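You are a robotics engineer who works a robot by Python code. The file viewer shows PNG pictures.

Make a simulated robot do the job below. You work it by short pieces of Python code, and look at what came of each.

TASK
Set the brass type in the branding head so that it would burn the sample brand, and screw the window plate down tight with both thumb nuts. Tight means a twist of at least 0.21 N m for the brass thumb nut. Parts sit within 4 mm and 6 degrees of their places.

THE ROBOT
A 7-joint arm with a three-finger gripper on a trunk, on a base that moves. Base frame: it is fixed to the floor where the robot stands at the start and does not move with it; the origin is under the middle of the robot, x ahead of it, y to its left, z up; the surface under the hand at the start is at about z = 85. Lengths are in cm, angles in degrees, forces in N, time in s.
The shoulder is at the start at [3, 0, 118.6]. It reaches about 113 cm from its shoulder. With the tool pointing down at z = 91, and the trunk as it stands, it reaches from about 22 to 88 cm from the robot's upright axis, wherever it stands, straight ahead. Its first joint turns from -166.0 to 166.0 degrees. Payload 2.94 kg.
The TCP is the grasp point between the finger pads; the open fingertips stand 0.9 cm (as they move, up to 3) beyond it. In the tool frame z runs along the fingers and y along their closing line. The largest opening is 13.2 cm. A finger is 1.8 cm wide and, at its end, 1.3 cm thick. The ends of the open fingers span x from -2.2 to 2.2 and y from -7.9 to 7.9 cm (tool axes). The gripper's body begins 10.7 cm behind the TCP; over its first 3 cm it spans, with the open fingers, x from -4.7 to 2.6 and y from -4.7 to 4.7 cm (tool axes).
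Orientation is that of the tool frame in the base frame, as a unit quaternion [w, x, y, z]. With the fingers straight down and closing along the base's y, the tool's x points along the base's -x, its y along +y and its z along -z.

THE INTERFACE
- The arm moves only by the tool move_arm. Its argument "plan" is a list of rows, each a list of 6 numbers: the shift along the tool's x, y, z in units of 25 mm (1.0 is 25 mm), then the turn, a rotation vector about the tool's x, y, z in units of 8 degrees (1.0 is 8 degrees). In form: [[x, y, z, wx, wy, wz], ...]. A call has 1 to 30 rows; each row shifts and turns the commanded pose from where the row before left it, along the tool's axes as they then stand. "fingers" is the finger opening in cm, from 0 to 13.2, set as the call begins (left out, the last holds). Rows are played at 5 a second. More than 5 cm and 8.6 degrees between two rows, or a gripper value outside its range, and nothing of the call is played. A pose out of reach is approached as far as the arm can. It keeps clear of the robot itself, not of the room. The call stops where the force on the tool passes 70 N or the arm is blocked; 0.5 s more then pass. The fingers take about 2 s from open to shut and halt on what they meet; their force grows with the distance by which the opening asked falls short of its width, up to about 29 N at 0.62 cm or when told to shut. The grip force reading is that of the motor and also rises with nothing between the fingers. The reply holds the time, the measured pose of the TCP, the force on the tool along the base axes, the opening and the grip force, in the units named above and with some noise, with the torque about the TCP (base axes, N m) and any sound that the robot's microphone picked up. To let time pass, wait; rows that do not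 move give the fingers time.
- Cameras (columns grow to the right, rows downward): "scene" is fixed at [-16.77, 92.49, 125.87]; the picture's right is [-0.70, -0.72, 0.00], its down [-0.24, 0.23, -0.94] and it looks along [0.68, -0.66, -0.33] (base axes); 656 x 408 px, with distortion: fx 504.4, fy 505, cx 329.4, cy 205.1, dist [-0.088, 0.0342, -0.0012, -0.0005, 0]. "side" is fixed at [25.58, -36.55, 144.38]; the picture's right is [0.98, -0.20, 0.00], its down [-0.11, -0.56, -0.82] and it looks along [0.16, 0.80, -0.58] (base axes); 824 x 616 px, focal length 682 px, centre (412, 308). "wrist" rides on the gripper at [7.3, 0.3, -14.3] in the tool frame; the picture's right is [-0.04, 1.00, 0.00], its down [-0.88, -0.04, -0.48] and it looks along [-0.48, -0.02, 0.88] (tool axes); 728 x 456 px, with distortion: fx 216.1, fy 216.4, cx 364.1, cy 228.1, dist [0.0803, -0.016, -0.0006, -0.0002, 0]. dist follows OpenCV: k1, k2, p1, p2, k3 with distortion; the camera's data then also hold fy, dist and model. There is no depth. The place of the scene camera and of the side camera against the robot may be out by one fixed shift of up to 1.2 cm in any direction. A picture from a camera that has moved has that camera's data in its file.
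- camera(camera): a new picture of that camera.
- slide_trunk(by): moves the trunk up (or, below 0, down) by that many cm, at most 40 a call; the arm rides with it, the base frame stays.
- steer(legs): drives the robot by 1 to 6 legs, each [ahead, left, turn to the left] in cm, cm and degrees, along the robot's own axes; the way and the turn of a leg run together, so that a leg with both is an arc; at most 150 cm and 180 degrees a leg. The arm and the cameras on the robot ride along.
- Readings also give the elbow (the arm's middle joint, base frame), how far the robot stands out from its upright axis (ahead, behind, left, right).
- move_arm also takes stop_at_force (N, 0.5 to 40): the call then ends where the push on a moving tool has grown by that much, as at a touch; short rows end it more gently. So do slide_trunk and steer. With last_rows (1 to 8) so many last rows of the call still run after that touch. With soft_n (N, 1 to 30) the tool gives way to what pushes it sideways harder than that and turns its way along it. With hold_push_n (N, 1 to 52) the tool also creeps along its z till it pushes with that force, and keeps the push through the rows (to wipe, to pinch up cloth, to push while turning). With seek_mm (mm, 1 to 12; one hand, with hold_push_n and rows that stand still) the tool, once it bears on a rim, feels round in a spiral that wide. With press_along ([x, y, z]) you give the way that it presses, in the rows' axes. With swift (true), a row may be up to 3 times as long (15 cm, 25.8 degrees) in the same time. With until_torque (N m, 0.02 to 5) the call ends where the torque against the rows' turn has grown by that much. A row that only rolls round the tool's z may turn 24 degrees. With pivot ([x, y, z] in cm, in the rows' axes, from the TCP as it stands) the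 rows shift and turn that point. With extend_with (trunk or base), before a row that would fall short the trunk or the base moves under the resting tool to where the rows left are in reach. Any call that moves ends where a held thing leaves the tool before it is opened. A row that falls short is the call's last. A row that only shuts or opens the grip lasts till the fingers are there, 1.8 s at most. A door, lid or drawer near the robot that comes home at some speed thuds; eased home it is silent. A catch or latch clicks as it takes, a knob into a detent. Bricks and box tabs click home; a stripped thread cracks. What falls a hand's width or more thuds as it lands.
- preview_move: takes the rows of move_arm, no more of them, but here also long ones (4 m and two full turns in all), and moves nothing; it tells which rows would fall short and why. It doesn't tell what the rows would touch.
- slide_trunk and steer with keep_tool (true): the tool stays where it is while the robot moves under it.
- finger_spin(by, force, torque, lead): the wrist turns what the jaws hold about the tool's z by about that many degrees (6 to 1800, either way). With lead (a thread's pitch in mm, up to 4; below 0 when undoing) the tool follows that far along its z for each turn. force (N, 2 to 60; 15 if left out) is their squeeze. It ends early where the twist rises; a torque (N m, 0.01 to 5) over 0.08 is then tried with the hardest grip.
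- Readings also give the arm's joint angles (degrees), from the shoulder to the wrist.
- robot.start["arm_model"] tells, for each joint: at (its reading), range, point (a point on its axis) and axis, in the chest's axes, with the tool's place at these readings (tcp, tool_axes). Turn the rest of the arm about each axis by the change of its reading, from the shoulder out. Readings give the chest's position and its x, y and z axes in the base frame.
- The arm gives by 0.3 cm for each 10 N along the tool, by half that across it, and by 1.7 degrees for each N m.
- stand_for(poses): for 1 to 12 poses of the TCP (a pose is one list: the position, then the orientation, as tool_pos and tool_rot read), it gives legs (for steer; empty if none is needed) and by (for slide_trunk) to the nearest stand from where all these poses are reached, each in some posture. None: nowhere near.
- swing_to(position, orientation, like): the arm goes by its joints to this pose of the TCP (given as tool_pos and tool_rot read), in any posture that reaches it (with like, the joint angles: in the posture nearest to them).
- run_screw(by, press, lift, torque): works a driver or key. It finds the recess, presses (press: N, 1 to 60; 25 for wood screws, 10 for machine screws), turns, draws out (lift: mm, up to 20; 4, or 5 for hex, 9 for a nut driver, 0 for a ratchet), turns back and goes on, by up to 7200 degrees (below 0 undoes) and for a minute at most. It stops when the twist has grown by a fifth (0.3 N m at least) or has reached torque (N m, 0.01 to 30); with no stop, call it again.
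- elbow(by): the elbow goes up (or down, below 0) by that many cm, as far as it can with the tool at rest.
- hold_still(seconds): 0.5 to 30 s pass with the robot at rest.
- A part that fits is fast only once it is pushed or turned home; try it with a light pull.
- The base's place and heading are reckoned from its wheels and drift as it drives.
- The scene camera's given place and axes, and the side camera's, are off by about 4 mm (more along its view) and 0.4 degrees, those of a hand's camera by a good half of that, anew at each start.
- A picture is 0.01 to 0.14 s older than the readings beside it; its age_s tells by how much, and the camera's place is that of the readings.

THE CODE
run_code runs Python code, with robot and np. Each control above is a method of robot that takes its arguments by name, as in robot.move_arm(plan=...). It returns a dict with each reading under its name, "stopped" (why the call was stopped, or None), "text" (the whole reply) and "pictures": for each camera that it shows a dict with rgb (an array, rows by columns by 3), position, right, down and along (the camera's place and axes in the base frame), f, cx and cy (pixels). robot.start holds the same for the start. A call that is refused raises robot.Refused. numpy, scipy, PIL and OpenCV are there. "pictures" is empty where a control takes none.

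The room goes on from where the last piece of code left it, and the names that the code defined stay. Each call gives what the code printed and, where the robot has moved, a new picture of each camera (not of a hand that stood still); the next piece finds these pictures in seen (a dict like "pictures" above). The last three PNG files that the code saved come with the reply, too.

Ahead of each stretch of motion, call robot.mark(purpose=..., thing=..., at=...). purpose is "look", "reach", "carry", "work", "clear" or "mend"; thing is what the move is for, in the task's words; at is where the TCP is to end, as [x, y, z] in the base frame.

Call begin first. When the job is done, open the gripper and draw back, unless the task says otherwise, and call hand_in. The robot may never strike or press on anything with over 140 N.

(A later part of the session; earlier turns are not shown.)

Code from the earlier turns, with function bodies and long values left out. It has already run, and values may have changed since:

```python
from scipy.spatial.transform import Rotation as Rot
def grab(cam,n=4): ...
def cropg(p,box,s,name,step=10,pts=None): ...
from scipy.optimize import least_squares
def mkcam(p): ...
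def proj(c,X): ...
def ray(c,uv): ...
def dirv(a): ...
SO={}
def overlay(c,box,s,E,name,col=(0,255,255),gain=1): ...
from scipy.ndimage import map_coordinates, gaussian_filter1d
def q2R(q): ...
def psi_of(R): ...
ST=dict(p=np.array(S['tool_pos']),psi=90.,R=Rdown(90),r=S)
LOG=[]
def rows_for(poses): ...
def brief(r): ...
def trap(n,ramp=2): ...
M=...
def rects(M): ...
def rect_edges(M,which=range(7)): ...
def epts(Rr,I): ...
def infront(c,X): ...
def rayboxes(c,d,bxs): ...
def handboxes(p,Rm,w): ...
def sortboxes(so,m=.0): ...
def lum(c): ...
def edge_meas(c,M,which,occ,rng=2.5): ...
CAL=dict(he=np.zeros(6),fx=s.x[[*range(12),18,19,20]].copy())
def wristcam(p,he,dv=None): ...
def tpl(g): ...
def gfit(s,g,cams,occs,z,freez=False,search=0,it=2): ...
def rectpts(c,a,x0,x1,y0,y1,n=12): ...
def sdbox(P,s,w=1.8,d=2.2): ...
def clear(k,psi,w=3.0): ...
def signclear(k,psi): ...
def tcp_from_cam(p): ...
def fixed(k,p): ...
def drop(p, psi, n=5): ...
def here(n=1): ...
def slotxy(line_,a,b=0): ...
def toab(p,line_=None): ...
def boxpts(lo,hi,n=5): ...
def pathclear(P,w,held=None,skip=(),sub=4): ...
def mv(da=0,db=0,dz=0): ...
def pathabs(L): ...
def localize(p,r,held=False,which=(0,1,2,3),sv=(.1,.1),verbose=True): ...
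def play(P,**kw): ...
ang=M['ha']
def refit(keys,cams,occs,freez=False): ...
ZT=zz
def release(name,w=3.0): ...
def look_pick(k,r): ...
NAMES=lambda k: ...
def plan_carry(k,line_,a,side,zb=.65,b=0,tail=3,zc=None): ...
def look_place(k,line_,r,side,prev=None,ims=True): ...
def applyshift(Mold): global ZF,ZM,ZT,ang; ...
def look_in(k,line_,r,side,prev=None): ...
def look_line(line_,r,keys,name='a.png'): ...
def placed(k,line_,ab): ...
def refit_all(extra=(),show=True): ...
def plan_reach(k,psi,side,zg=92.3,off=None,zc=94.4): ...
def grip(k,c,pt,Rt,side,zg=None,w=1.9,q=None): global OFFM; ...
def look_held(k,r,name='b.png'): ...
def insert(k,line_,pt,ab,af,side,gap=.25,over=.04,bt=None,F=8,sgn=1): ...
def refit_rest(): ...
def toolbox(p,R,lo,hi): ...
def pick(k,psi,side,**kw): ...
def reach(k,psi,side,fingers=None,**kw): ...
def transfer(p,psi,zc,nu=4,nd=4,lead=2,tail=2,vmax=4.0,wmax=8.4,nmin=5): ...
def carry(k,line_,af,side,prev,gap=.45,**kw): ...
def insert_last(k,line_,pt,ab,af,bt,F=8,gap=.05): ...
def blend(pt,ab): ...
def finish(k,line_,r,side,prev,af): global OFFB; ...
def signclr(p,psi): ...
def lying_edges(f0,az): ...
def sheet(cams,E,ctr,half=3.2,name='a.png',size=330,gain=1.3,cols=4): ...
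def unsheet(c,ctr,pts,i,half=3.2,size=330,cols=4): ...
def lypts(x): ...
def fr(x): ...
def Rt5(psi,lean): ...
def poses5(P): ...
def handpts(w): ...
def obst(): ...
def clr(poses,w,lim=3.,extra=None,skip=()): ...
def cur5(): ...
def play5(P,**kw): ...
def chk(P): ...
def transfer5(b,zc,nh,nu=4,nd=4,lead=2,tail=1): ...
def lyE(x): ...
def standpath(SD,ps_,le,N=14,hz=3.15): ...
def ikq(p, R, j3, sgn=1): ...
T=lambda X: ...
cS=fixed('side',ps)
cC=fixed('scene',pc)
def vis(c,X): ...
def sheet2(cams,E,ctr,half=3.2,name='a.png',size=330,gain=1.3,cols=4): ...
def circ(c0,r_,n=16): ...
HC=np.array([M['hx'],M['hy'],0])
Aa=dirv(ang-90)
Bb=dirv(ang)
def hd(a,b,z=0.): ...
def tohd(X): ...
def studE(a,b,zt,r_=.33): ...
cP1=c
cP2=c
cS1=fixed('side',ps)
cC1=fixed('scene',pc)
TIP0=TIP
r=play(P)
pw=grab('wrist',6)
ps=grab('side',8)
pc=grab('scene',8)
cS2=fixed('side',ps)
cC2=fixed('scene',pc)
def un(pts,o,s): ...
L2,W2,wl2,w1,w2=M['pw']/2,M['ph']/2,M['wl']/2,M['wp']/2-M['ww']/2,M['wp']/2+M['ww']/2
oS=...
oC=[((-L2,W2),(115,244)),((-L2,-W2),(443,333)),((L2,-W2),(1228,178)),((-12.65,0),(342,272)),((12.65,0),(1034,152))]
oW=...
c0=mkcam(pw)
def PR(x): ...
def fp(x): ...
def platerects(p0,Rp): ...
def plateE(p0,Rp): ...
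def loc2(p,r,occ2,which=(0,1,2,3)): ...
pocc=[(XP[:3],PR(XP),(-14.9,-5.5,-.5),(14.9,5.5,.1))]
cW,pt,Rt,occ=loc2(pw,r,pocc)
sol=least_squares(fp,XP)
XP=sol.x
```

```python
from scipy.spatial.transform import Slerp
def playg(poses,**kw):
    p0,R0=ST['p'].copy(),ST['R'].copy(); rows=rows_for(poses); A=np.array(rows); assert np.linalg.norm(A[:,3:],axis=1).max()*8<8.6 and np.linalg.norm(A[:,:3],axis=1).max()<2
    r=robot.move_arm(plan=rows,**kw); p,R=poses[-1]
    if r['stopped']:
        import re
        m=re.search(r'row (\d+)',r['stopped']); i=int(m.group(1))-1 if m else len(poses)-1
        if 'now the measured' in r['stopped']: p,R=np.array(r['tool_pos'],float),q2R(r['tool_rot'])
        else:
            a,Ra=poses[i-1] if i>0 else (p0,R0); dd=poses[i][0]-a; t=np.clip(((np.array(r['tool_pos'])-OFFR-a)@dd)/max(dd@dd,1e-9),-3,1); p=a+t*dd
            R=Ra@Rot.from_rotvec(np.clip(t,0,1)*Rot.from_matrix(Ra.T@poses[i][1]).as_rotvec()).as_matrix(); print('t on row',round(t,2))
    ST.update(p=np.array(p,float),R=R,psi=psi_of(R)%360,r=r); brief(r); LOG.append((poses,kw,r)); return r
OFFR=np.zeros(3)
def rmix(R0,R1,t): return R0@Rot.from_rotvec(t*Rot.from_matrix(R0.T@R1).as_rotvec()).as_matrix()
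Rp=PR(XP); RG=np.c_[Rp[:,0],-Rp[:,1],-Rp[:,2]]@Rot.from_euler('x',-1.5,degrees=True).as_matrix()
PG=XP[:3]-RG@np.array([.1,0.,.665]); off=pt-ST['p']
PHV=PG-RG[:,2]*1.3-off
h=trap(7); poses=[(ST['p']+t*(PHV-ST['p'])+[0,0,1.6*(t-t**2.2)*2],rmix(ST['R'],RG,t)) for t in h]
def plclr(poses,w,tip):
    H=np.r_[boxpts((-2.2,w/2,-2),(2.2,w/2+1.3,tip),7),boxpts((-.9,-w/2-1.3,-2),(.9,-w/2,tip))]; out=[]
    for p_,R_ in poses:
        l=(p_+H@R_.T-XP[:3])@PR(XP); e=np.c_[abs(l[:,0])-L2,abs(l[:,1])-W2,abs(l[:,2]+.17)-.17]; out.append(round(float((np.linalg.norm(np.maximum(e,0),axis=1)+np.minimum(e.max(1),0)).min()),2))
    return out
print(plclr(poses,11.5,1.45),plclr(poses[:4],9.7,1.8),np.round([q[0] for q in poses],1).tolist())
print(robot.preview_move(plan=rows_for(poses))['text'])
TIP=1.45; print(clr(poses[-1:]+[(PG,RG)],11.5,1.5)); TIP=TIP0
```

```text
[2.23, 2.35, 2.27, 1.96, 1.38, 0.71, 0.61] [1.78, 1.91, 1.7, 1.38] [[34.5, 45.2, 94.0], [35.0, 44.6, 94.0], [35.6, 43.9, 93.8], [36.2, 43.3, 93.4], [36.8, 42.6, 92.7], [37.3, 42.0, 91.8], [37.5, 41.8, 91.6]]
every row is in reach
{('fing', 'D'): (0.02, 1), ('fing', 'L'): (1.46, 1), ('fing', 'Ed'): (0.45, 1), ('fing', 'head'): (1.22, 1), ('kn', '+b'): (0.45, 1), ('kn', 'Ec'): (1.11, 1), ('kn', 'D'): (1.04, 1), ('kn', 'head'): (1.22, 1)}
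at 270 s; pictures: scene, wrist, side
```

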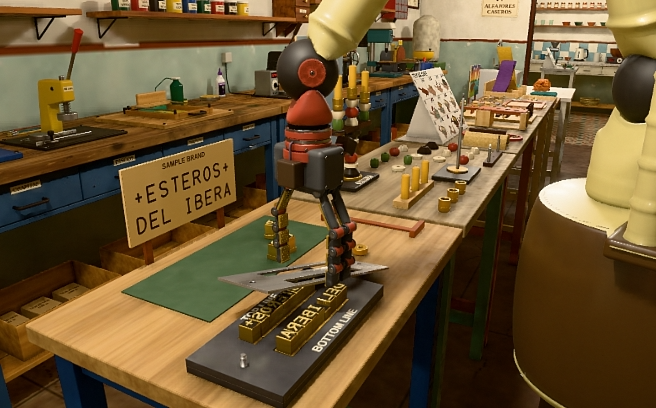

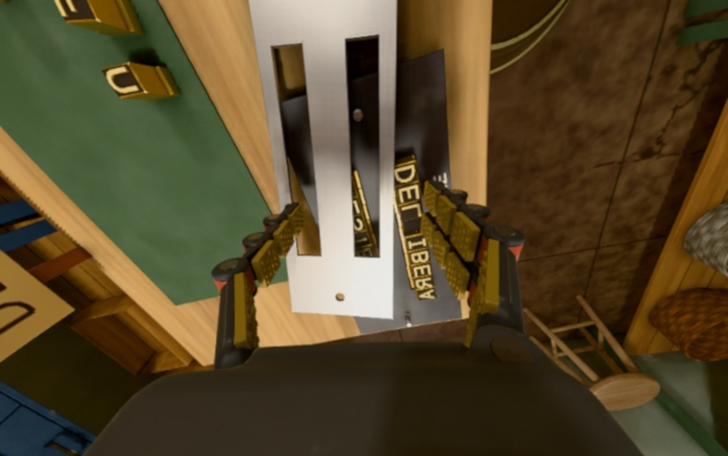

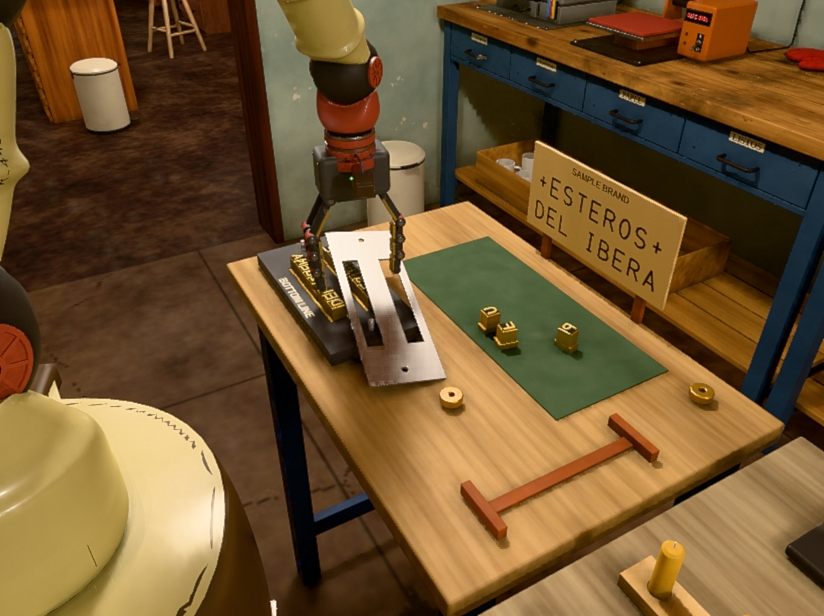

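```python
robot.mark(purpose='mend',thing='slipped window plate',at=[float(x) for x in PG])
r=playg(poses,fingers=11.5)
def plate_meas(c,p0,Rp,occ,rng=2.5,skip=()):
    Rr=platerects(p0,Rp); I=[]
    for i in range(3):
        for j in range(4):
            if (i,j) in skip: continue
            Ln=np.linalg.norm(Rr[i,j]-Rr[i,(j+1)%4])
            for t in np.linspace(.4/Ln,1-.4/Ln,max(4,int(Ln/.6))): I.append((i,j,t))
    I=np.array(I); X=epts(Rr,I); ok=infront(c,X); I=I[ok]; X=X[ok]
    uv=proj(c,X); t=proj(c,epts(Rr,I+[0,0,.001]))-uv; t/=np.linalg.norm(t,axis=1)[:,None]; n=np.c_[t[:,1],-t[:,0]]
    ctr=Rr.mean(1)[I[:,0].astype(int)]; inw=proj(c,X+.01*(ctr-X))-uv; n*=(np.sign((inw*n).sum(1))*np.where(I[:,0]==0,1,-1))[:,None]
    H,Wd=c['rgb'].shape[:2]; ok=(uv[:,0]>7)&(uv[:,0]<Wd-8)&(uv[:,1]>7)&(uv[:,1]<H-8)
    for off in(-2,0,2): ok&=rayboxes(c,ray(c,uv+off*n),occ)>np.linalg.norm(X-c['C'],axis=1)
    L=gaussian_filter(c['rgb'][...,2].astype(float),.5); ds=np.arange(-rng-1.5,rng+1.51,.25); out=[]
    for i in np.where(ok)[0]:
        q=uv[i]+ds[:,None]*n[i]; pr=np.mean([map_coordinates(L,(q+e*t[i])[:,::-1].T,order=1) for e in(-1,0,1)],0)
        g=np.gradient(gaussian_filter1d(pr,1.6))*4; j=6+np.argmax(g[6:-6])
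        if j in(6,len(g)-7) or g[j]<8: continue
        dj=.5*(g[j-1]-g[j+1])/(g[j-1]-2*g[j]+g[j+1]); out.append((*I[i],*(uv[i]+(ds[j]+.25*dj)*n[i]),*n[i]))
    return np.array(out).reshape(-1,7)
from scipy.ndimage import gaussian_filter
def plate_fit(c,p0,Rp,occ,rngs=(4,2,1.5)):
    for rng in rngs:
        m=plate_meas(c,p0,Rp,occ,rng)
        def f(x):
            Rr=platerects(p0+x[:3],Rp@Rot.from_rotvec(np.radians(x[3:6])).as_matrix()); e=((proj(c,epts(Rr,m[:,:3]))-m[:,3:5])*m[:,5:7]).sum(1)/(.2*rng)
            return np.r_[np.sign(e)*np.sqrt(np.log1p(e*e)),x*.1]
        o=least_squares(f,np.zeros(6)); p0=p0+o.x[:3]; Rp=Rp@Rot.from_rotvec(np.radians(o.x[3:6])).as_matrix()
    print('plate n',len(m),'rms',round(float(np.sqrt((o.fun[:-6]**2).mean())*.2*rng),2)); return p0,Rp
pw=grab('wrist',4); pocc=[(XP[:3],PR(XP),(-14.9,-5.5,-.5),(14.9,5.5,.1))]
cW,pt,Rt,occ=loc2(pw,r,pocc)
p1,R1=plate_fit(cW,XP[:3],PR(XP),occ[:8]); print('plate moved',p1-XP[:3],np.degrees(Rot.from_matrix(PR(XP).T@R1).as_rotvec()))
FLIP=np.diag([1.,-1,-1])
print('plate in hand',Rt.T@(p1-pt),np.degrees(Rot.from_matrix(Rt.T@R1@FLIP).as_rotvec()),'to go',Rt.T@(PG-pt))
overlay(cW,(240,40,490,350),4,plateE(p1,R1)+rect_edges(M,[1]),'a.png')
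```

```text
t 271.8 pos [37.56 41.97 91.45] err [ 0.082  0.121 -0.109] rot err [-0.158 -0.1    0.287] F [0.6, -0.4, 0.0] T [0.01, -0.01, -0.01] w 11.44 0.0 J7 -79.8 stop None
loc n 48 [35 13] dv [ 0.066 -0.012 -0.063 -0.067  0.067  0.033] tcp [37.407 42.036 91.345] -cmd [-0.071  0.187 -0.214]
plate n 137 rms 0.28
plate moved [-0.006 -0.048 -0.115] [ 3.713  1.768 -0.013]
plate in hand [ 0.267 -0.078  1.84 ] [ 5.186 -1.992  0.293] to go [ 0.098 -0.073  1.073]
at 272 s; pictures: scene, wrist, side, a.png
```

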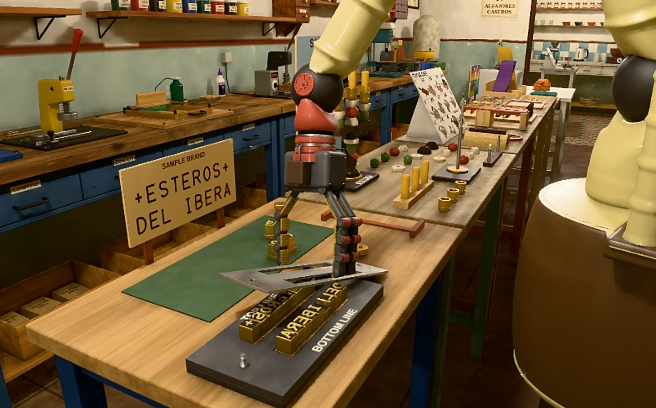

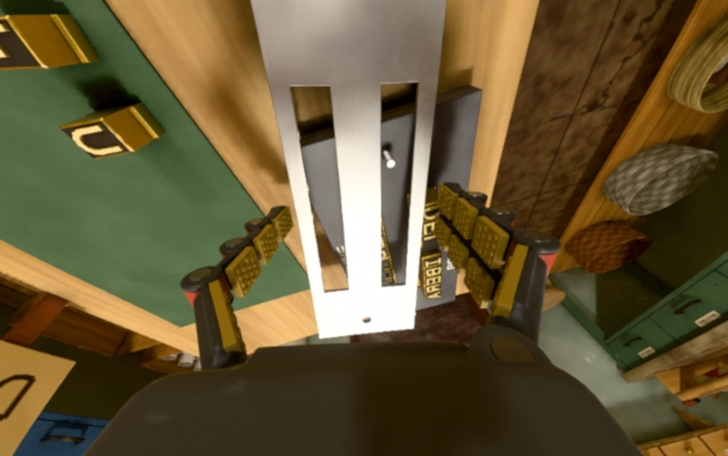

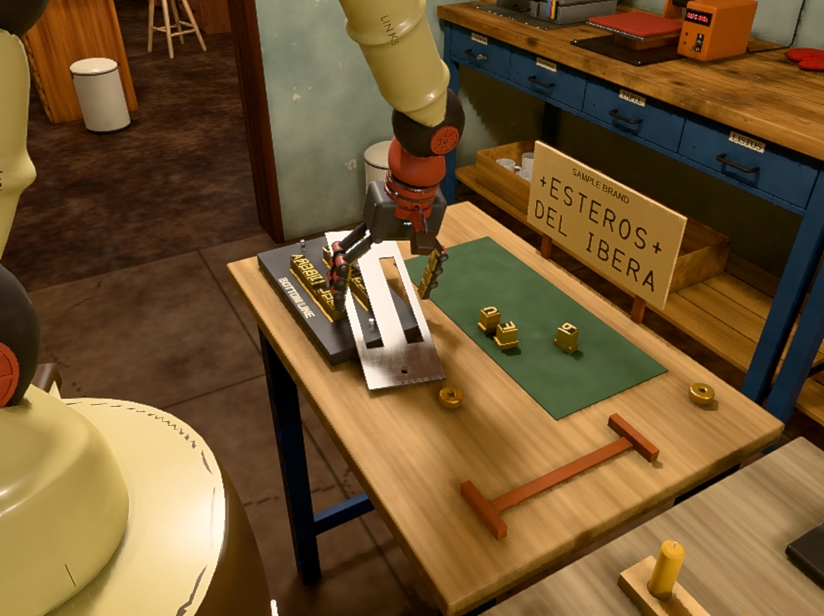

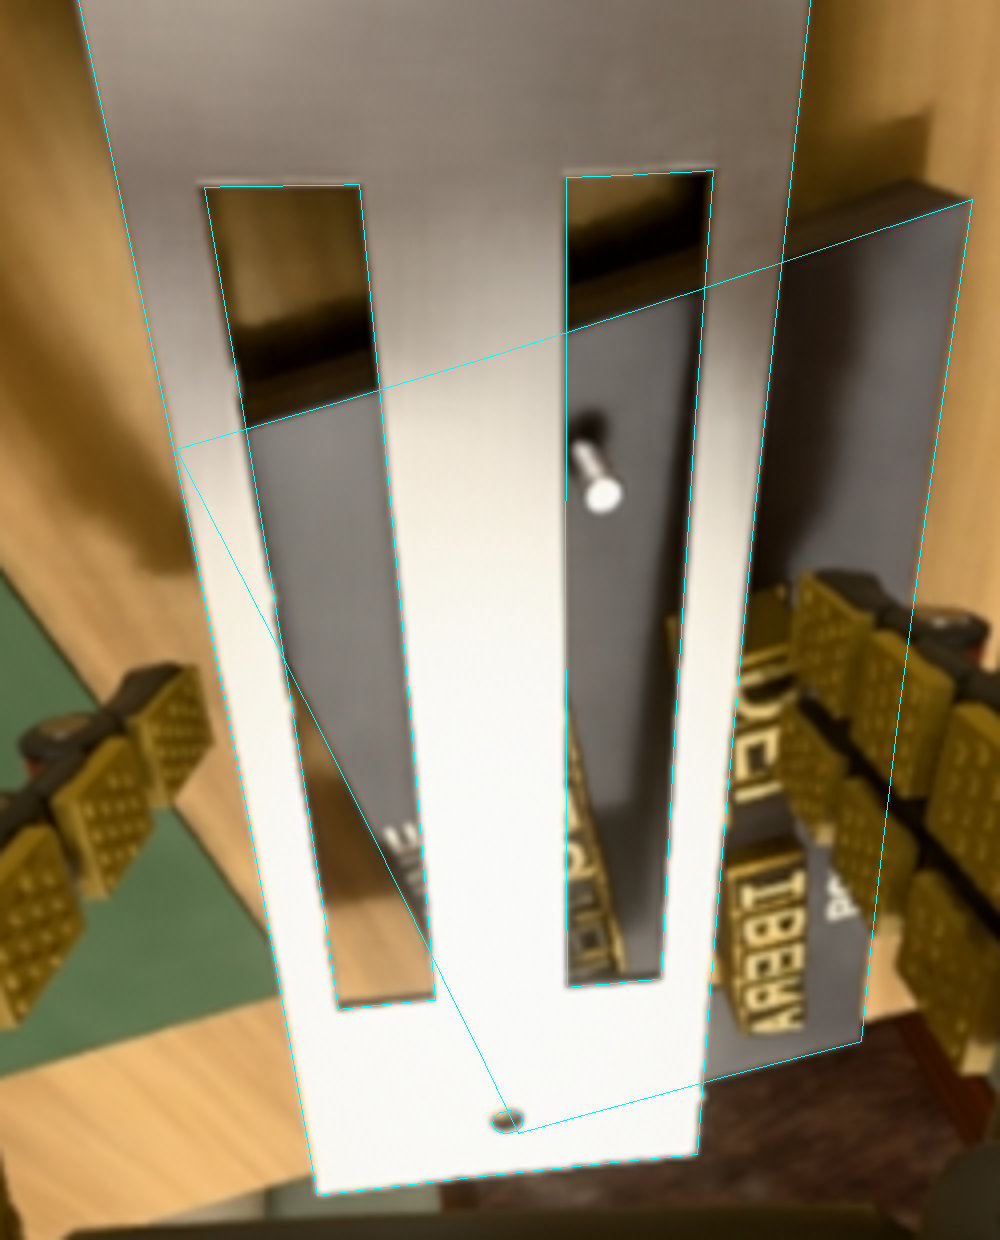

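```python
def eul(R): return Rot.from_matrix(R).as_euler('ZYX',degrees=True)
print(eul(R1),p1)
for i in range(3):
    q=robot.camera(camera='wrist'); print(q['text'][:60].replace('\n',' '))
    pw=grab('wrist',2); cW,pt,Rt,occ=loc2(pw,r,[(p1,R1,(-14.9,-5.5,-.5),(14.9,5.5,.1))]); p1,R1=plate_fit(cW,p1,R1,occ[:8]); print(p1,eul(R1))
ps=grab('side',4); pc=grab('scene',4); cS2=fixed('side',ps); cC2=fixed('scene',pc)
overlay(cS2,(280,220,470,410),6,plateE(p1,R1),'a.png'); overlay(cC2,(200,240,400,370),6.5,plateE(p1,R1),'b.png')
```

```text
[-85.216  15.318  -4.197] [37.174 42.178 89.504]
taken
loc n 49 [35 14] dv [ 0.064 -0.01  -0.062 -0.067  0.066  0.033] tcp [37.405 42.039 91.345] -cmd [-0.072  0.19  -0.213]
plate n 137 rms 0.28
[37.173 42.181 89.504] [-85.215  15.318  -4.229]
taken
loc n 49 [35 14] dv [ 0.064 -0.01  -0.062 -0.066  0.068  0.033] tcp [37.406 42.039 91.346] -cmd [-0.072  0.19  -0.213]
plate n 137 rms 0.28
[37.172 42.18  89.504] [-85.217  15.328  -4.189]
taken
loc n 49 [35 14] dv [ 0.064 -0.009 -0.062 -0.067  0.068  0.032] tcp [37.406 42.04  91.345] -cmd [-0.072  0.191 -0.214]
plate n 137 rms 0.28
[37.172 42.181 89.505] [-85.213  15.323  -4.173]
at 272 s; pictures: a.png, b.png
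```

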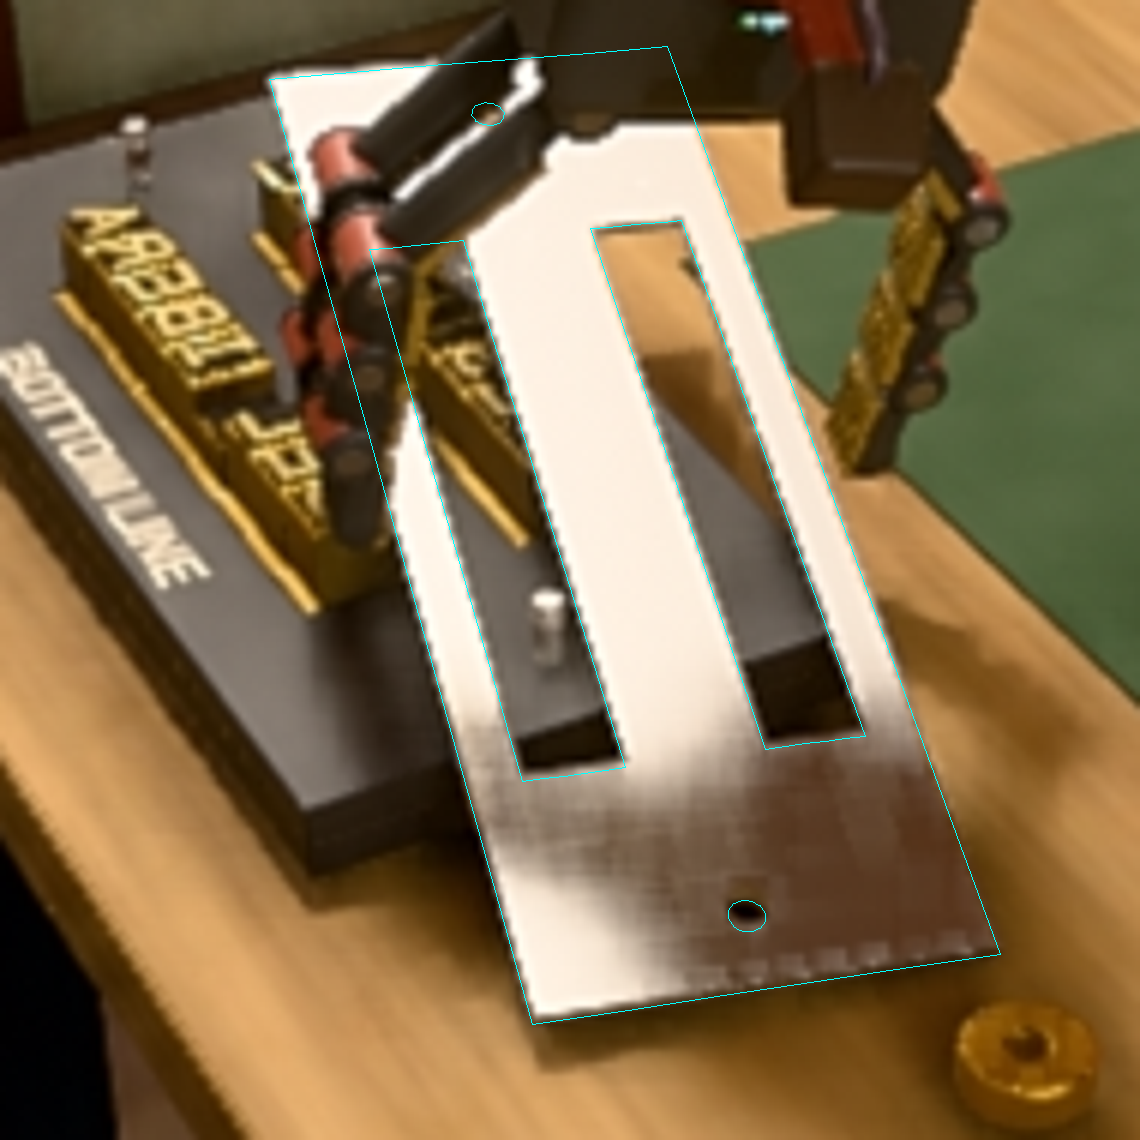

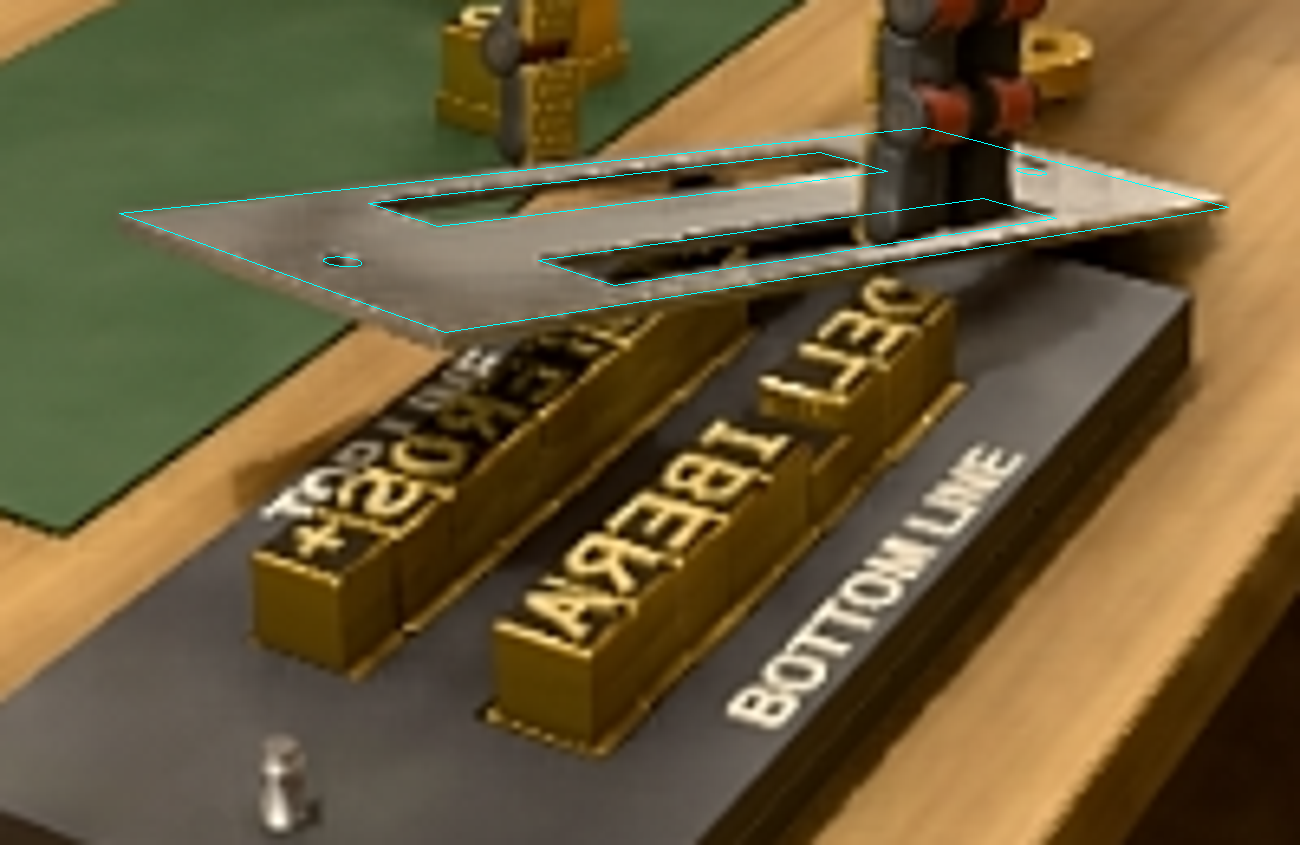

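```python
ZG=89.72
def obs2():
    o={}
    for k,s in SO.items():
        if s.get('gone'):
            top=ZG-.22 if k!='sp' else 88.7
            o[k]=(s['p'],ang,.9,1.12,top)
            if k!='sp': o[k+'g']=(s['p'],ang,.7,.95,ZG)
    o['head']=(HC,ang,15,7.2,M['hz'])
    for sg_ in(1,-1): o['stud%d'%sg_]=(hd(12.65*sg_,0),ang,.4,.4,89.0)
    return o
def mind(X,O):
    best=(9,None)
    for k,(c,a,hw,hd_,zt) in O.items():
        l=X-np.r_[c[:2],0]; e=np.c_[abs(l@dirv(a-90))-hw,abs(l@dirv(a))-hd_,X[:,2]-zt]; dd=(np.linalg.norm(np.maximum(e,0),axis=1)+np.minimum(e.max(1),0)).min()
        if dd<best[0]: best=(round(float(dd),2),k)
    return best
O2=obs2(); RA=R1@FLIP
for flip in(1,-1):
  RGx=RA@np.diag([flip,flip,1.])
  for x0 in ((2.0,2.3,2.6,2.9) if flip==1 else (.8,1.1,1.4,1.7)):
    row=[]
    for dep in(.9,1.1,1.3):
        p_=p1+R1[:,0]*x0-RGx[:,2]*(1.57-dep); res_=[]
        for sidepts in (lambda w,t:boxpts((-2.2,w/2,-1),(2.2,w/2+1.3,t),12),lambda w,t:boxpts((-.9,-w/2-1.3,-1),(.9,-w/2,t),8)):
            res_.append(min(mind(p_+sidepts(w,t)@RGx.T,O2) for w,t in((11.4,1.4),(10.4,1.57))))
        row.append(res_)
    print(flip,x0,row)
```

```text
1 2.0 [[(-0.29, 'D'), (0.27, 'head')], [(-0.34, 'D'), (0.22, 'head')], [(-0.4, 'D'), (0.22, 'head')]]
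1 2.3 [[(-0.04, 'D'), (0.17, 'head')], [(-0.1, 'D'), (0.16, 'head')], [(-0.13, 'D'), (0.16, 'head')]]
1 2.6 [[(0.22, 'D'), (0.09, 'head')], [(0.17, 'D'), (0.09, 'head')], [(-0.01, 'head'), (0.09, 'head')]]
1 2.9 [[(0.29, 'head'), (0.03, 'head')], [(0.1, 'head'), (0.02, 'head')], [(-0.09, 'head'), (0.02, 'head')]]
-1 0.8 [[(0.24, 'head'), (-0.2, 'D')], [(0.2, 'head'), (-0.25, 'D')], [(0.2, 'head'), (-0.31, 'D')]]
-1 1.1 [[(0.14, 'head'), (0.03, 'D')], [(0.14, 'head'), (0.01, 'D')], [(0.13, 'head'), (-0.04, 'D')]]
-1 1.4 [[(0.07, 'head'), (0.32, 'D')], [(0.07, 'head'), (0.26, 'D')], [(0.07, 'head'), (0.21, 'D')]]
-1 1.7 [[(0.0, 'head'), (0.61, 'D')], [(0.0, 'head'), (0.55, 'D')], [(-0.0, 'head'), (0.5, 'D')]]
at 272 s; pictures: none, as the robot has not moved
```

```python
RG=RA.copy(); PG=p1+R1[:,0]*2.62+R1[:,1]*.06-RG[:,2]*(1.57-1.15)
off=pt-ST['p']; Qo=ST['R']@Rt.T; RGc=Qo@RG; PGc=PG-off+[0,0,-.06]
d=PGc-ST['p']; dn=(d@RG[:,2])*RG[:,2]; dl=d-dn
hl=np.array([.12,.42,.76,.96,1,1,1]); hn=np.array([0,0,.08,.3,.62,.9,1])
poses=[(ST['p']+a_*dl+b_*dn,rmix(ST['R'],RGc,a_)) for a_,b_ in zip(hl,hn)]
XP=np.r_[p1,eul(R1)]
FP=lambda w,t:np.r_[boxpts((-2.2,w/2,-1),(2.2,w/2+1.3,t),12),boxpts((-.9,-w/2-1.3,-1),(.9,-w/2,t),8)]
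print(d,[mind(q+off+FP(11.44,1.4)@Q.T,O2) for q,Q in poses],plclr([(q+off,Q) for q,Q in poses],11.44,1.4))
OFFR=np.array(r['tool_pos'])-ST['p']
r=playg(poses,stop_at_force=5)
pw=grab('wrist',3); cW,pt,Rt,occ=loc2(pw,r,[(p1,R1,(-14.9,-5.5,-.5),(14.9,5.5,.1))]); p2,R2=plate_fit(cW,p1,R1,occ[:8]); print(p2,eul(R2))
print('plate in hand',Rt.T@(p2-pt),np.degrees(Rot.from_matrix(Rt.T@R2@FLIP).as_rotvec()),'to go',Rt.T@(PG-pt))
print(mind(pt+FP(10.4,1.57)[:1728]@Rt.T,O2),mind(pt+FP(10.4,1.57)[1728:]@Rt.T,O2))
ps=grab('side',4); pc=grab('scene',4); cS2=fixed('side',ps); cC2=fixed('scene',pc)
overlay(cS2,(310,260,450,370),8,[],'a.png',gain=1.4); overlay(cC2,(290,240,390,320),11,[],'b.png',gain=1.4)
```

```text
[ 0.076 -2.479 -2.193] [(1.2, 'Dg'), (1.03, 'Dg'), (0.76, 'Dg'), (0.54, 'D'), (0.29, 'D'), (0.18, 'D'), (0.14, 'D')] [0.44, 0.5, 0.55, 0.41, 0.42, 0.41, 0.42]
t 273.9 pos [37.58 39.55 89.21] err [ 0.026  0.18  -0.156] rot err [ 0.046 -0.075  0.113] F [1.2, 0.1, 0.3] T [0.02, 0.0, 0.02] w 11.44 0.1 J7 -89.1 stop None
loc n 44 [35  9] dv [ 0.046  0.027 -0.    -0.081  0.086  0.041] tcp [37.505 39.657 89.209] -cmd [-0.049  0.287 -0.157]
plate n 113 rms 0.26
[37.179 42.271 89.508] [-84.984  15.113  -4.757]
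plate in hand [-2.616  0.086  0.421] [-0.611  0.38  -0.411] to go [ 0.09   0.033 -0.026]
(0.12, 'head') (0.19, 'head')
at 274 s; pictures: scene, wrist, side, a.png, b.png
```

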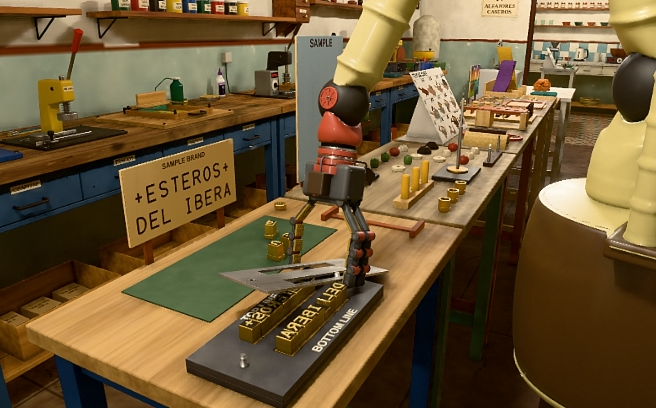

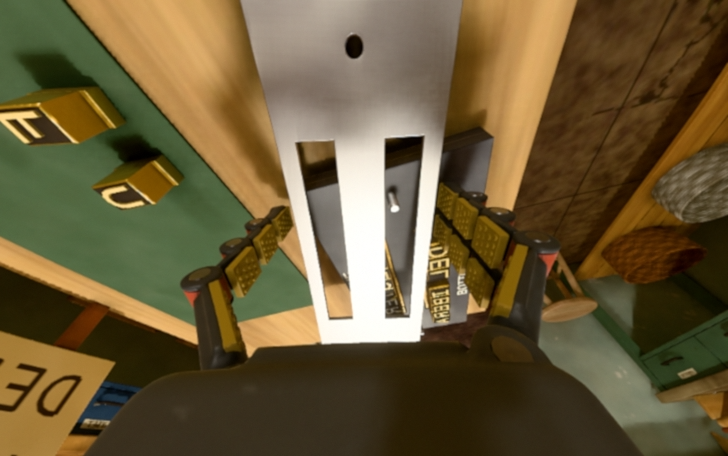

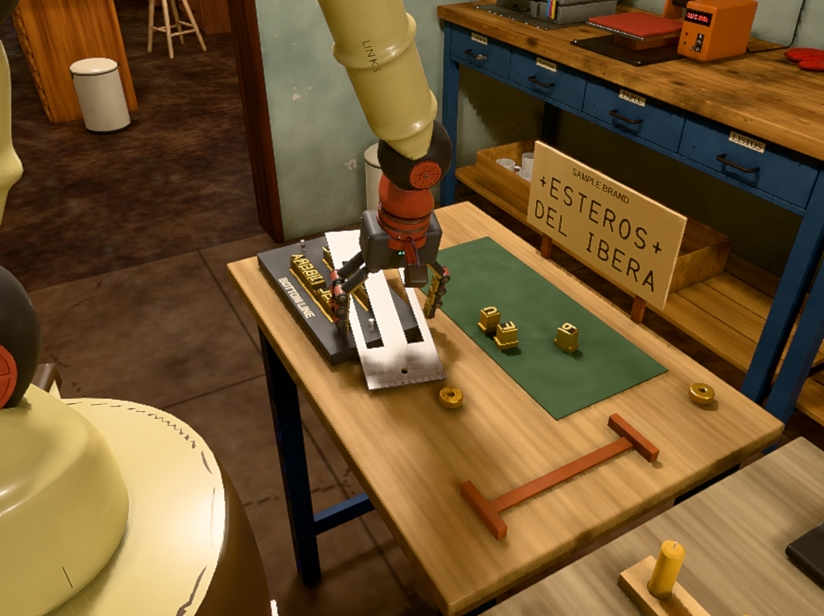

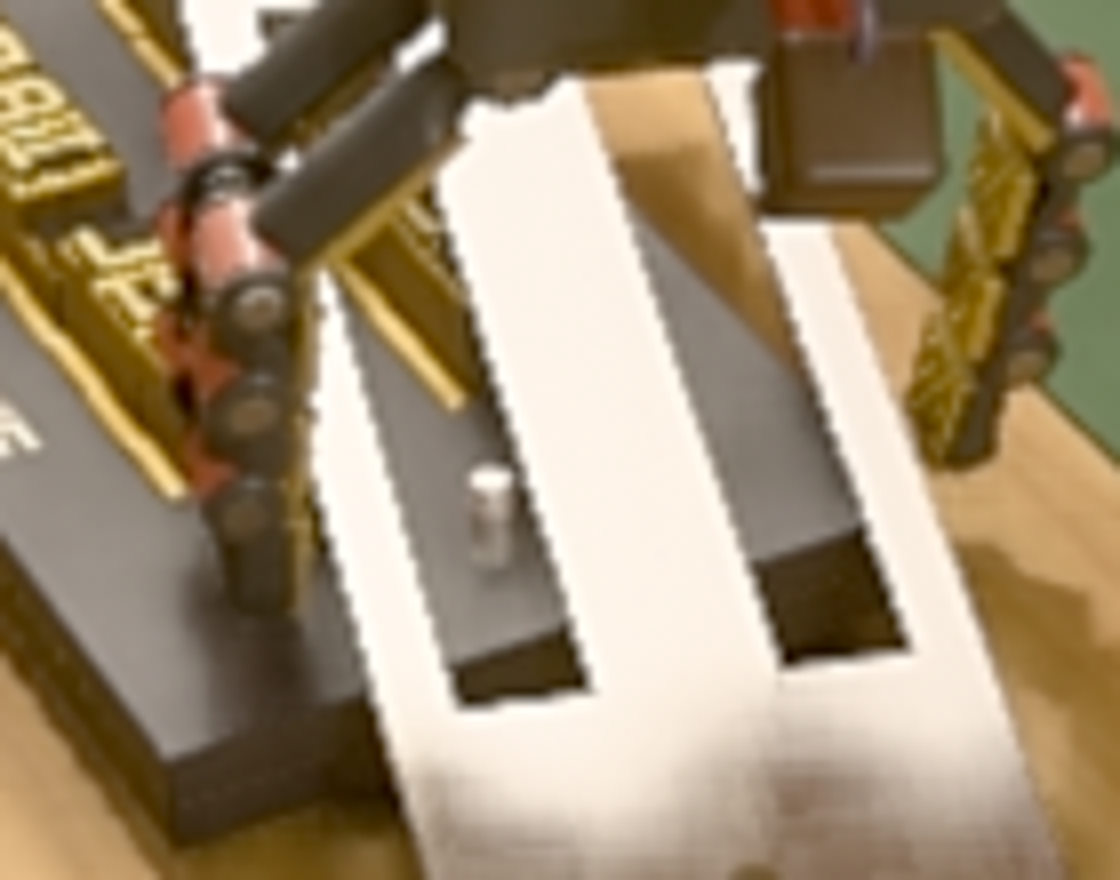

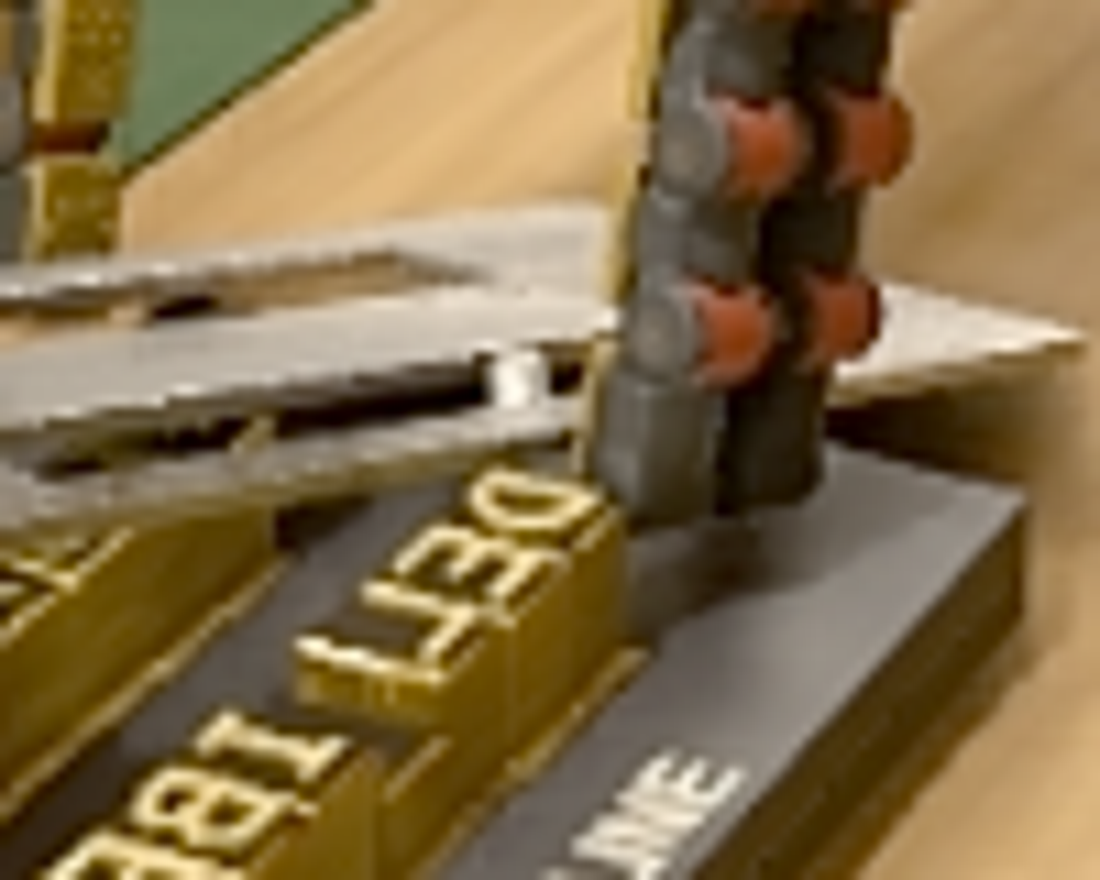

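```python
r=playg([(ST['p'],ST['R'])],fingers=9.6)
def inhand(cW,pt,Rt,p2,R2):
    ph=Rt.T@(p2-pt); Rh=Rt.T@R2; print('plate in hand',ph,np.degrees(Rot.from_matrix(Rh@FLIP).as_rotvec()),'depth at fingers',round(float(ph[2]-Rh[2,0]/Rh[0,0]*ph[0]),2)); return ph,Rh
pw=grab('wrist',3); cW,pt,Rt,occ=loc2(pw,r,[(p1,R1,(-14.9,-5.5,-.5),(14.9,5.5,.1))]); p2,R2=plate_fit(cW,p2,R2,occ[:8]); print(p2,eul(R2))
ph,Rh=inhand(cW,pt,Rt,p2,R2)
overlay(cW,(230,20,490,350),3.6,plateE(p2,R2),'a.png')
```

```text
t 275.6 pos [37.44 39.43 89.41] err [-0.114  0.06   0.044] rot err [-0.058  0.344  0.01 ] F [-2.4, -1.9, 5.9] T [-0.22, 0.18, 0.0] w 10.36 28.9 J7 -88.5 stop None
loc n 48 [38 10] dv [ 0.078  0.059 -0.051 -0.069  0.084  0.025] tcp [37.461 39.545 89.403] -cmd [-0.093  0.175  0.037]
plate n 106 rms 0.26
[37.171 42.189 89.458] [-85.376  14.723  -4.281]
plate in hand [-2.579  0.034  0.654] [ 0.246  0.599 -0.179] depth at fingers 0.63
at 276 s; pictures: scene, wrist, side, a.png
```

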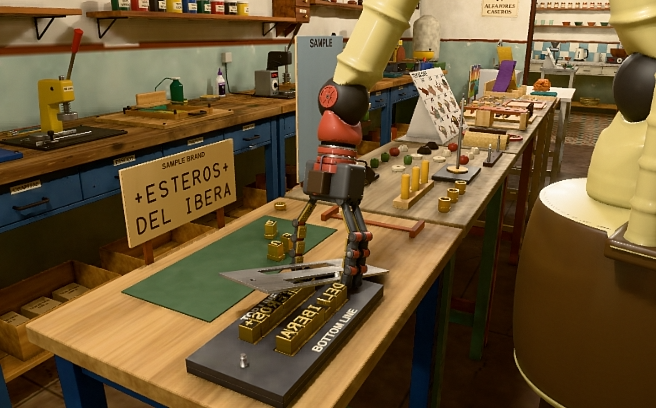

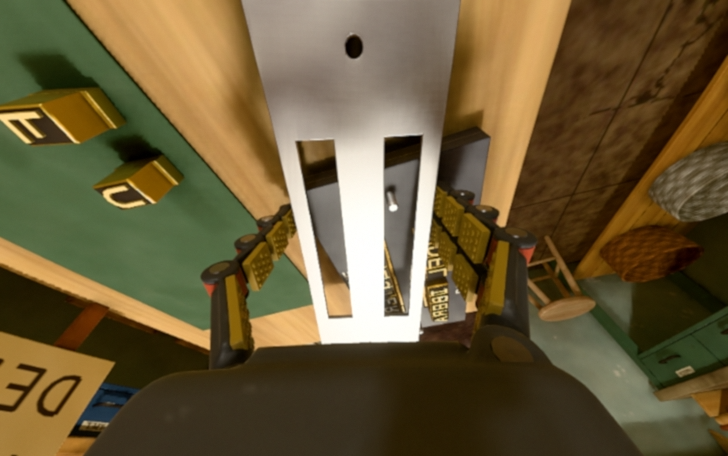

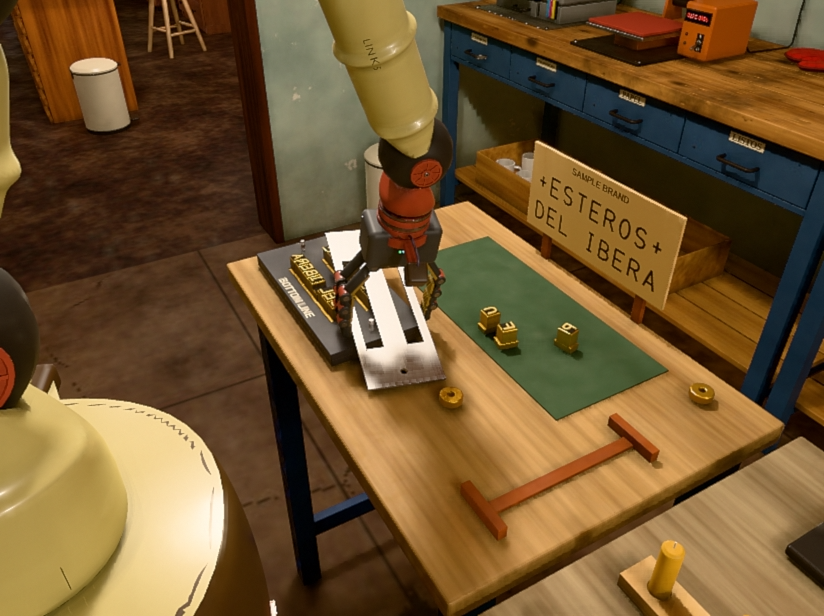

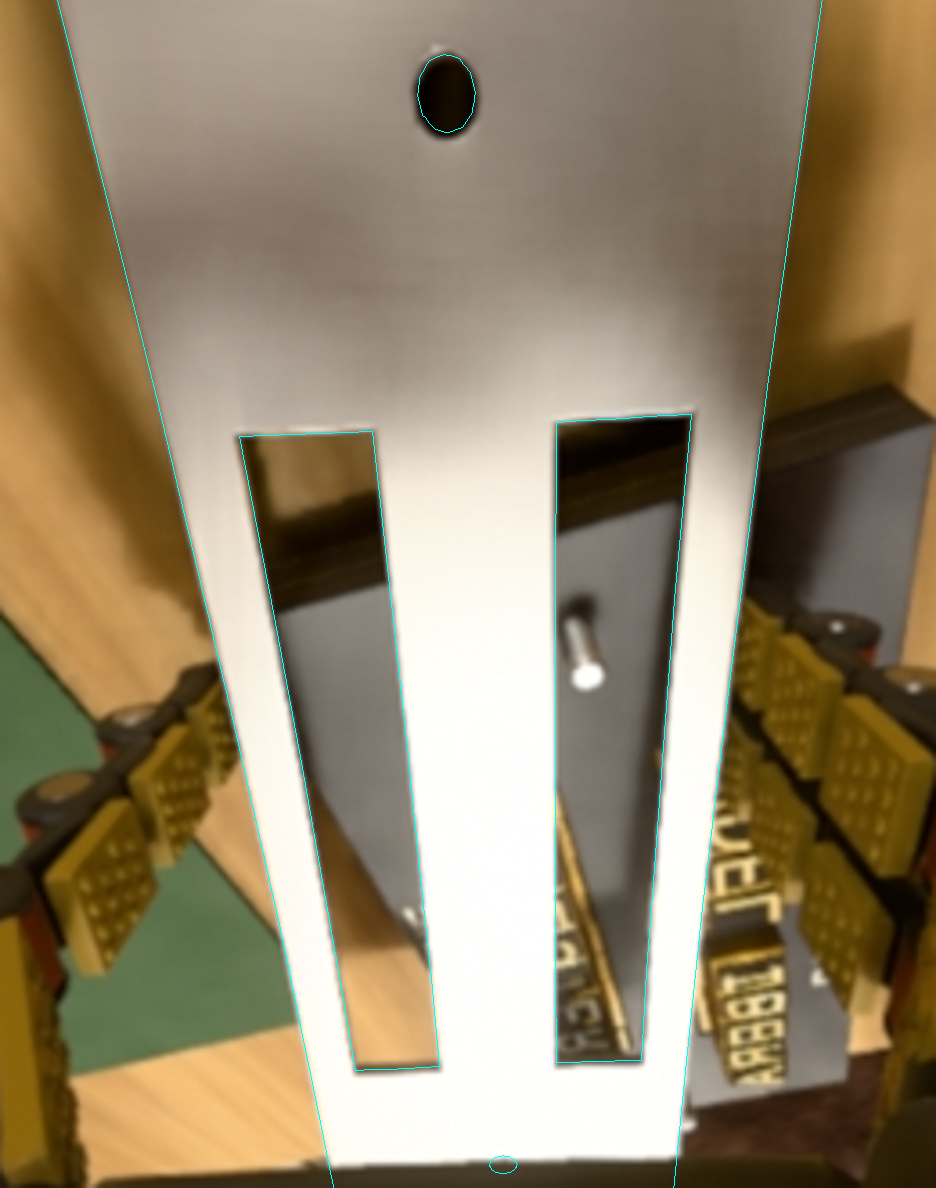

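```python
RT=np.c_[Aa,Bb,[0,0,1.]]   # plate frame when home
def toolfor(pp,Rpl,ph,Rh,off,Qo):
    Rtool=Rpl@Rh.T; return (pp-Rtool@ph-off, Qo@Rtool)
Qo=ST['R']@Rt.T; off0=pt-ST['p']; off1=np.array([-.14,.14,-.25])
s0=tohd(p2); N=13
fz=np.array([.15,.5,.82,1,1,1,1,1,1,1,1,.98,.95]); fr_=np.array([0,.06,.24,.48,.72,.91,1,1,1,1,1,1,1]); fb=np.array([0,0,.1,.3,.55,.79,.95,1,1,1,1,1,1]); fa=np.array([0,0,0,.03,.1,.2,.33,.48,.64,.79,.91,.98,1])
PP=[(hd(s0[0]*(1-fa[i]),s0[1]*(1-fb[i]),s0[2]+fz[i]*(90.68-s0[2])),rmix(R2,RT,fr_[i])) for i in range(N)]
offs=[off0+(off1-off0)*min(1,(i+1)/3) for i in range(N)]
poses=[toolfor(pp,Rr_,ph,Rh,o_,Qo) for (pp,Rr_),o_ in zip(PP,offs)]
PBp=boxpts((-L2,-W2,-.33),(L2,W2,-.33),60)[::60]
print([mind(pp+PBp@Rr_.T,O2) for pp,Rr_ in PP]); print([mind(q+o_+FP(10.4,1.85)@Q.T,O2) for (q,Q),o_ in zip(poses,offs)])
A=np.array(rows_for(poses)); print(np.round(np.linalg.norm(A[:,:3],axis=1)*2.5,1),np.round(np.linalg.norm(A[:,3:],axis=1)*8,1)); print(robot.preview_move(plan=A.tolist())['text'])
```

```text
[(-0.38, 'stud1'), (-0.0, 'stud1'), (0.5, 'stud1'), (0.83, '+bg'), (0.69, '+bg'), (0.62, '+bg'), (0.63, '+ag'), (0.63, '+ag'), (0.63, '+ag'), (0.63, '+ag'), (0.63, '+ag'), (0.61, 'Dg'), (0.57, 'Dg')]
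[(0.11, 'head'), (0.23, 'D'), (0.53, 'D'), (0.71, 'D'), (0.47, 'D'), (0.68, 'D'), (1.15, 'D'), (1.24, 'Ed'), (1.24, 'Ed'), (1.25, 'Ed'), (1.25, 'Ed'), (1.25, 'I'), (1.25, 'I')]
[0.3 0.6 0.6 0.7 0.9 1.2 1.4 1.5 1.6 1.5 1.2 0.7 0.2] [0.  1.2 3.6 4.8 4.8 3.8 1.8 0.  0.  0.  0.  0.  0. ]
every row is in reach
at 276 s; pictures: scene, wrist, side
```

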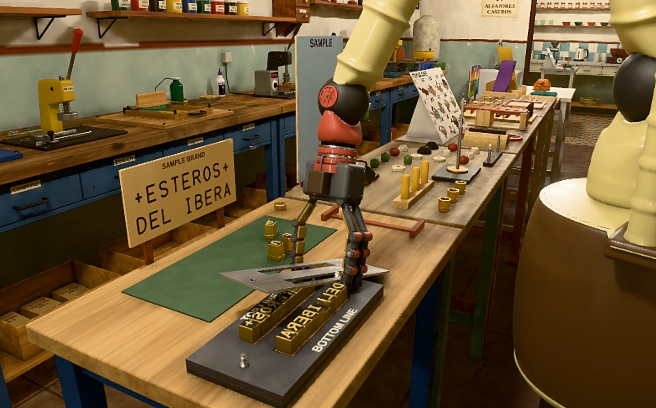

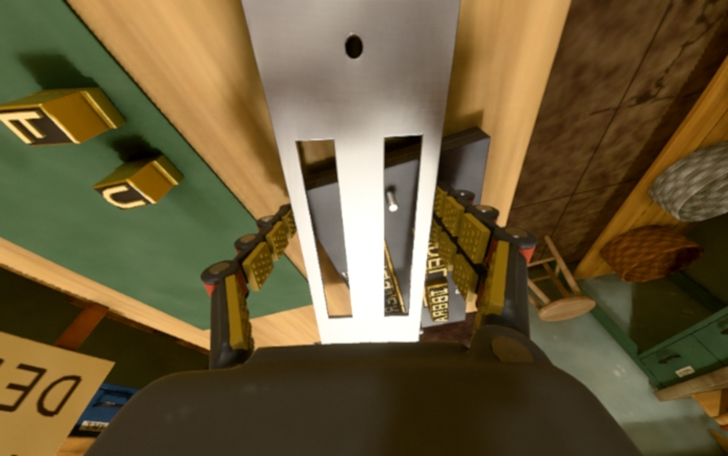

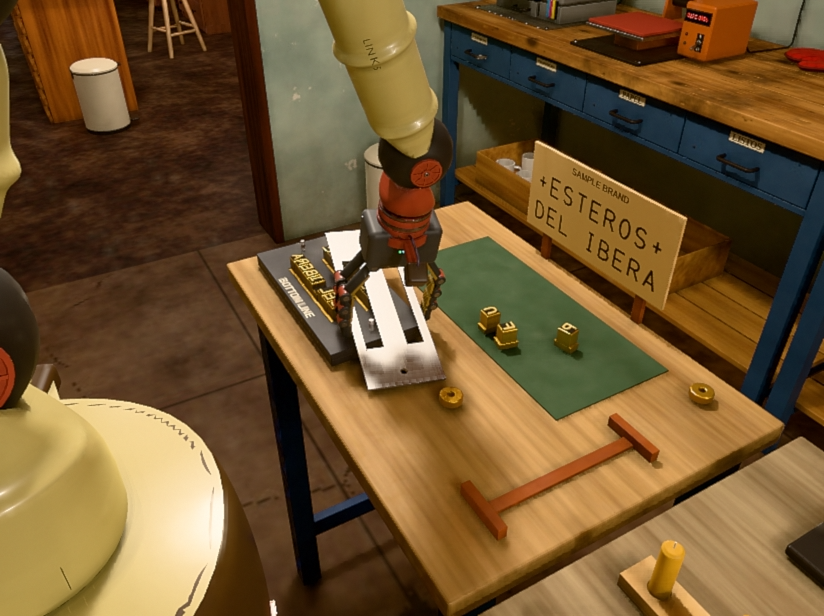

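```python
RT1=RT@Rot.from_euler('y',.6,degrees=True).as_matrix()
PP=[(hd(s0[0]*(1-fa[i]),s0[1]*(1-fb[i]),s0[2]+fz[i]*(90.7-s0[2])),rmix(R2,RT1,fr_[i])) for i in range(N)]
poses=[toolfor(pp,Rr_,ph,Rh,o_,Qo) for (pp,Rr_),o_ in zip(PP,offs)]
robot.mark(purpose='mend',thing='window plate, back over the type',at=[float(x) for x in poses[-1][0]])
r=playg(poses); print(r['text'])
pw=grab('wrist',6); cropg(pw,(240,20,490,350),3.8,'a.png')
```

```text
t 278.5 pos [32.24 48.04 91.34] err [-0.011  0.118 -0.147] rot err [-0.236 -0.245 -0.096] F [-0.2, -0.3, -6.6] T [-0.16, -0.08, 0.0] w 10.36 28.4 J7 -50.7 stop None
time_s: 278.5
tool_pos: [32.24, 48.04, 91.34]
tool_rot: [-0.007, 0.808, -0.589, -0.006]
contact_force: [-0.2, -0.3, -6.6]
ft_torque: [-0.16, -0.08, 0.0]
gripper_width: 10.36
gripper_force: 28.4
joint angles: [-58.3, 24.8, 23.6, 98.2, 1.3, 32.1, -50.7]
elbow: [18.13, 24.48, 150.95]
joints allow a turn about the tool's z of: [220.0, -120.0]
trunk travel left (down, up): [-25.2, 28.8]
robot x, y, heading: [0.19, -0.38, -0.1]
stands out: [39.5, 27.0, 54.1, 27.0]
chest position: [0.35, 0.77, 118.71]
chest axes: [[1.0, 0.0, -0.0033], [0.0, 1.0, -0.0054], [0.0033, 0.0054, 1.0]]
at 279 s; pictures: scene, wrist, side, a.png
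```

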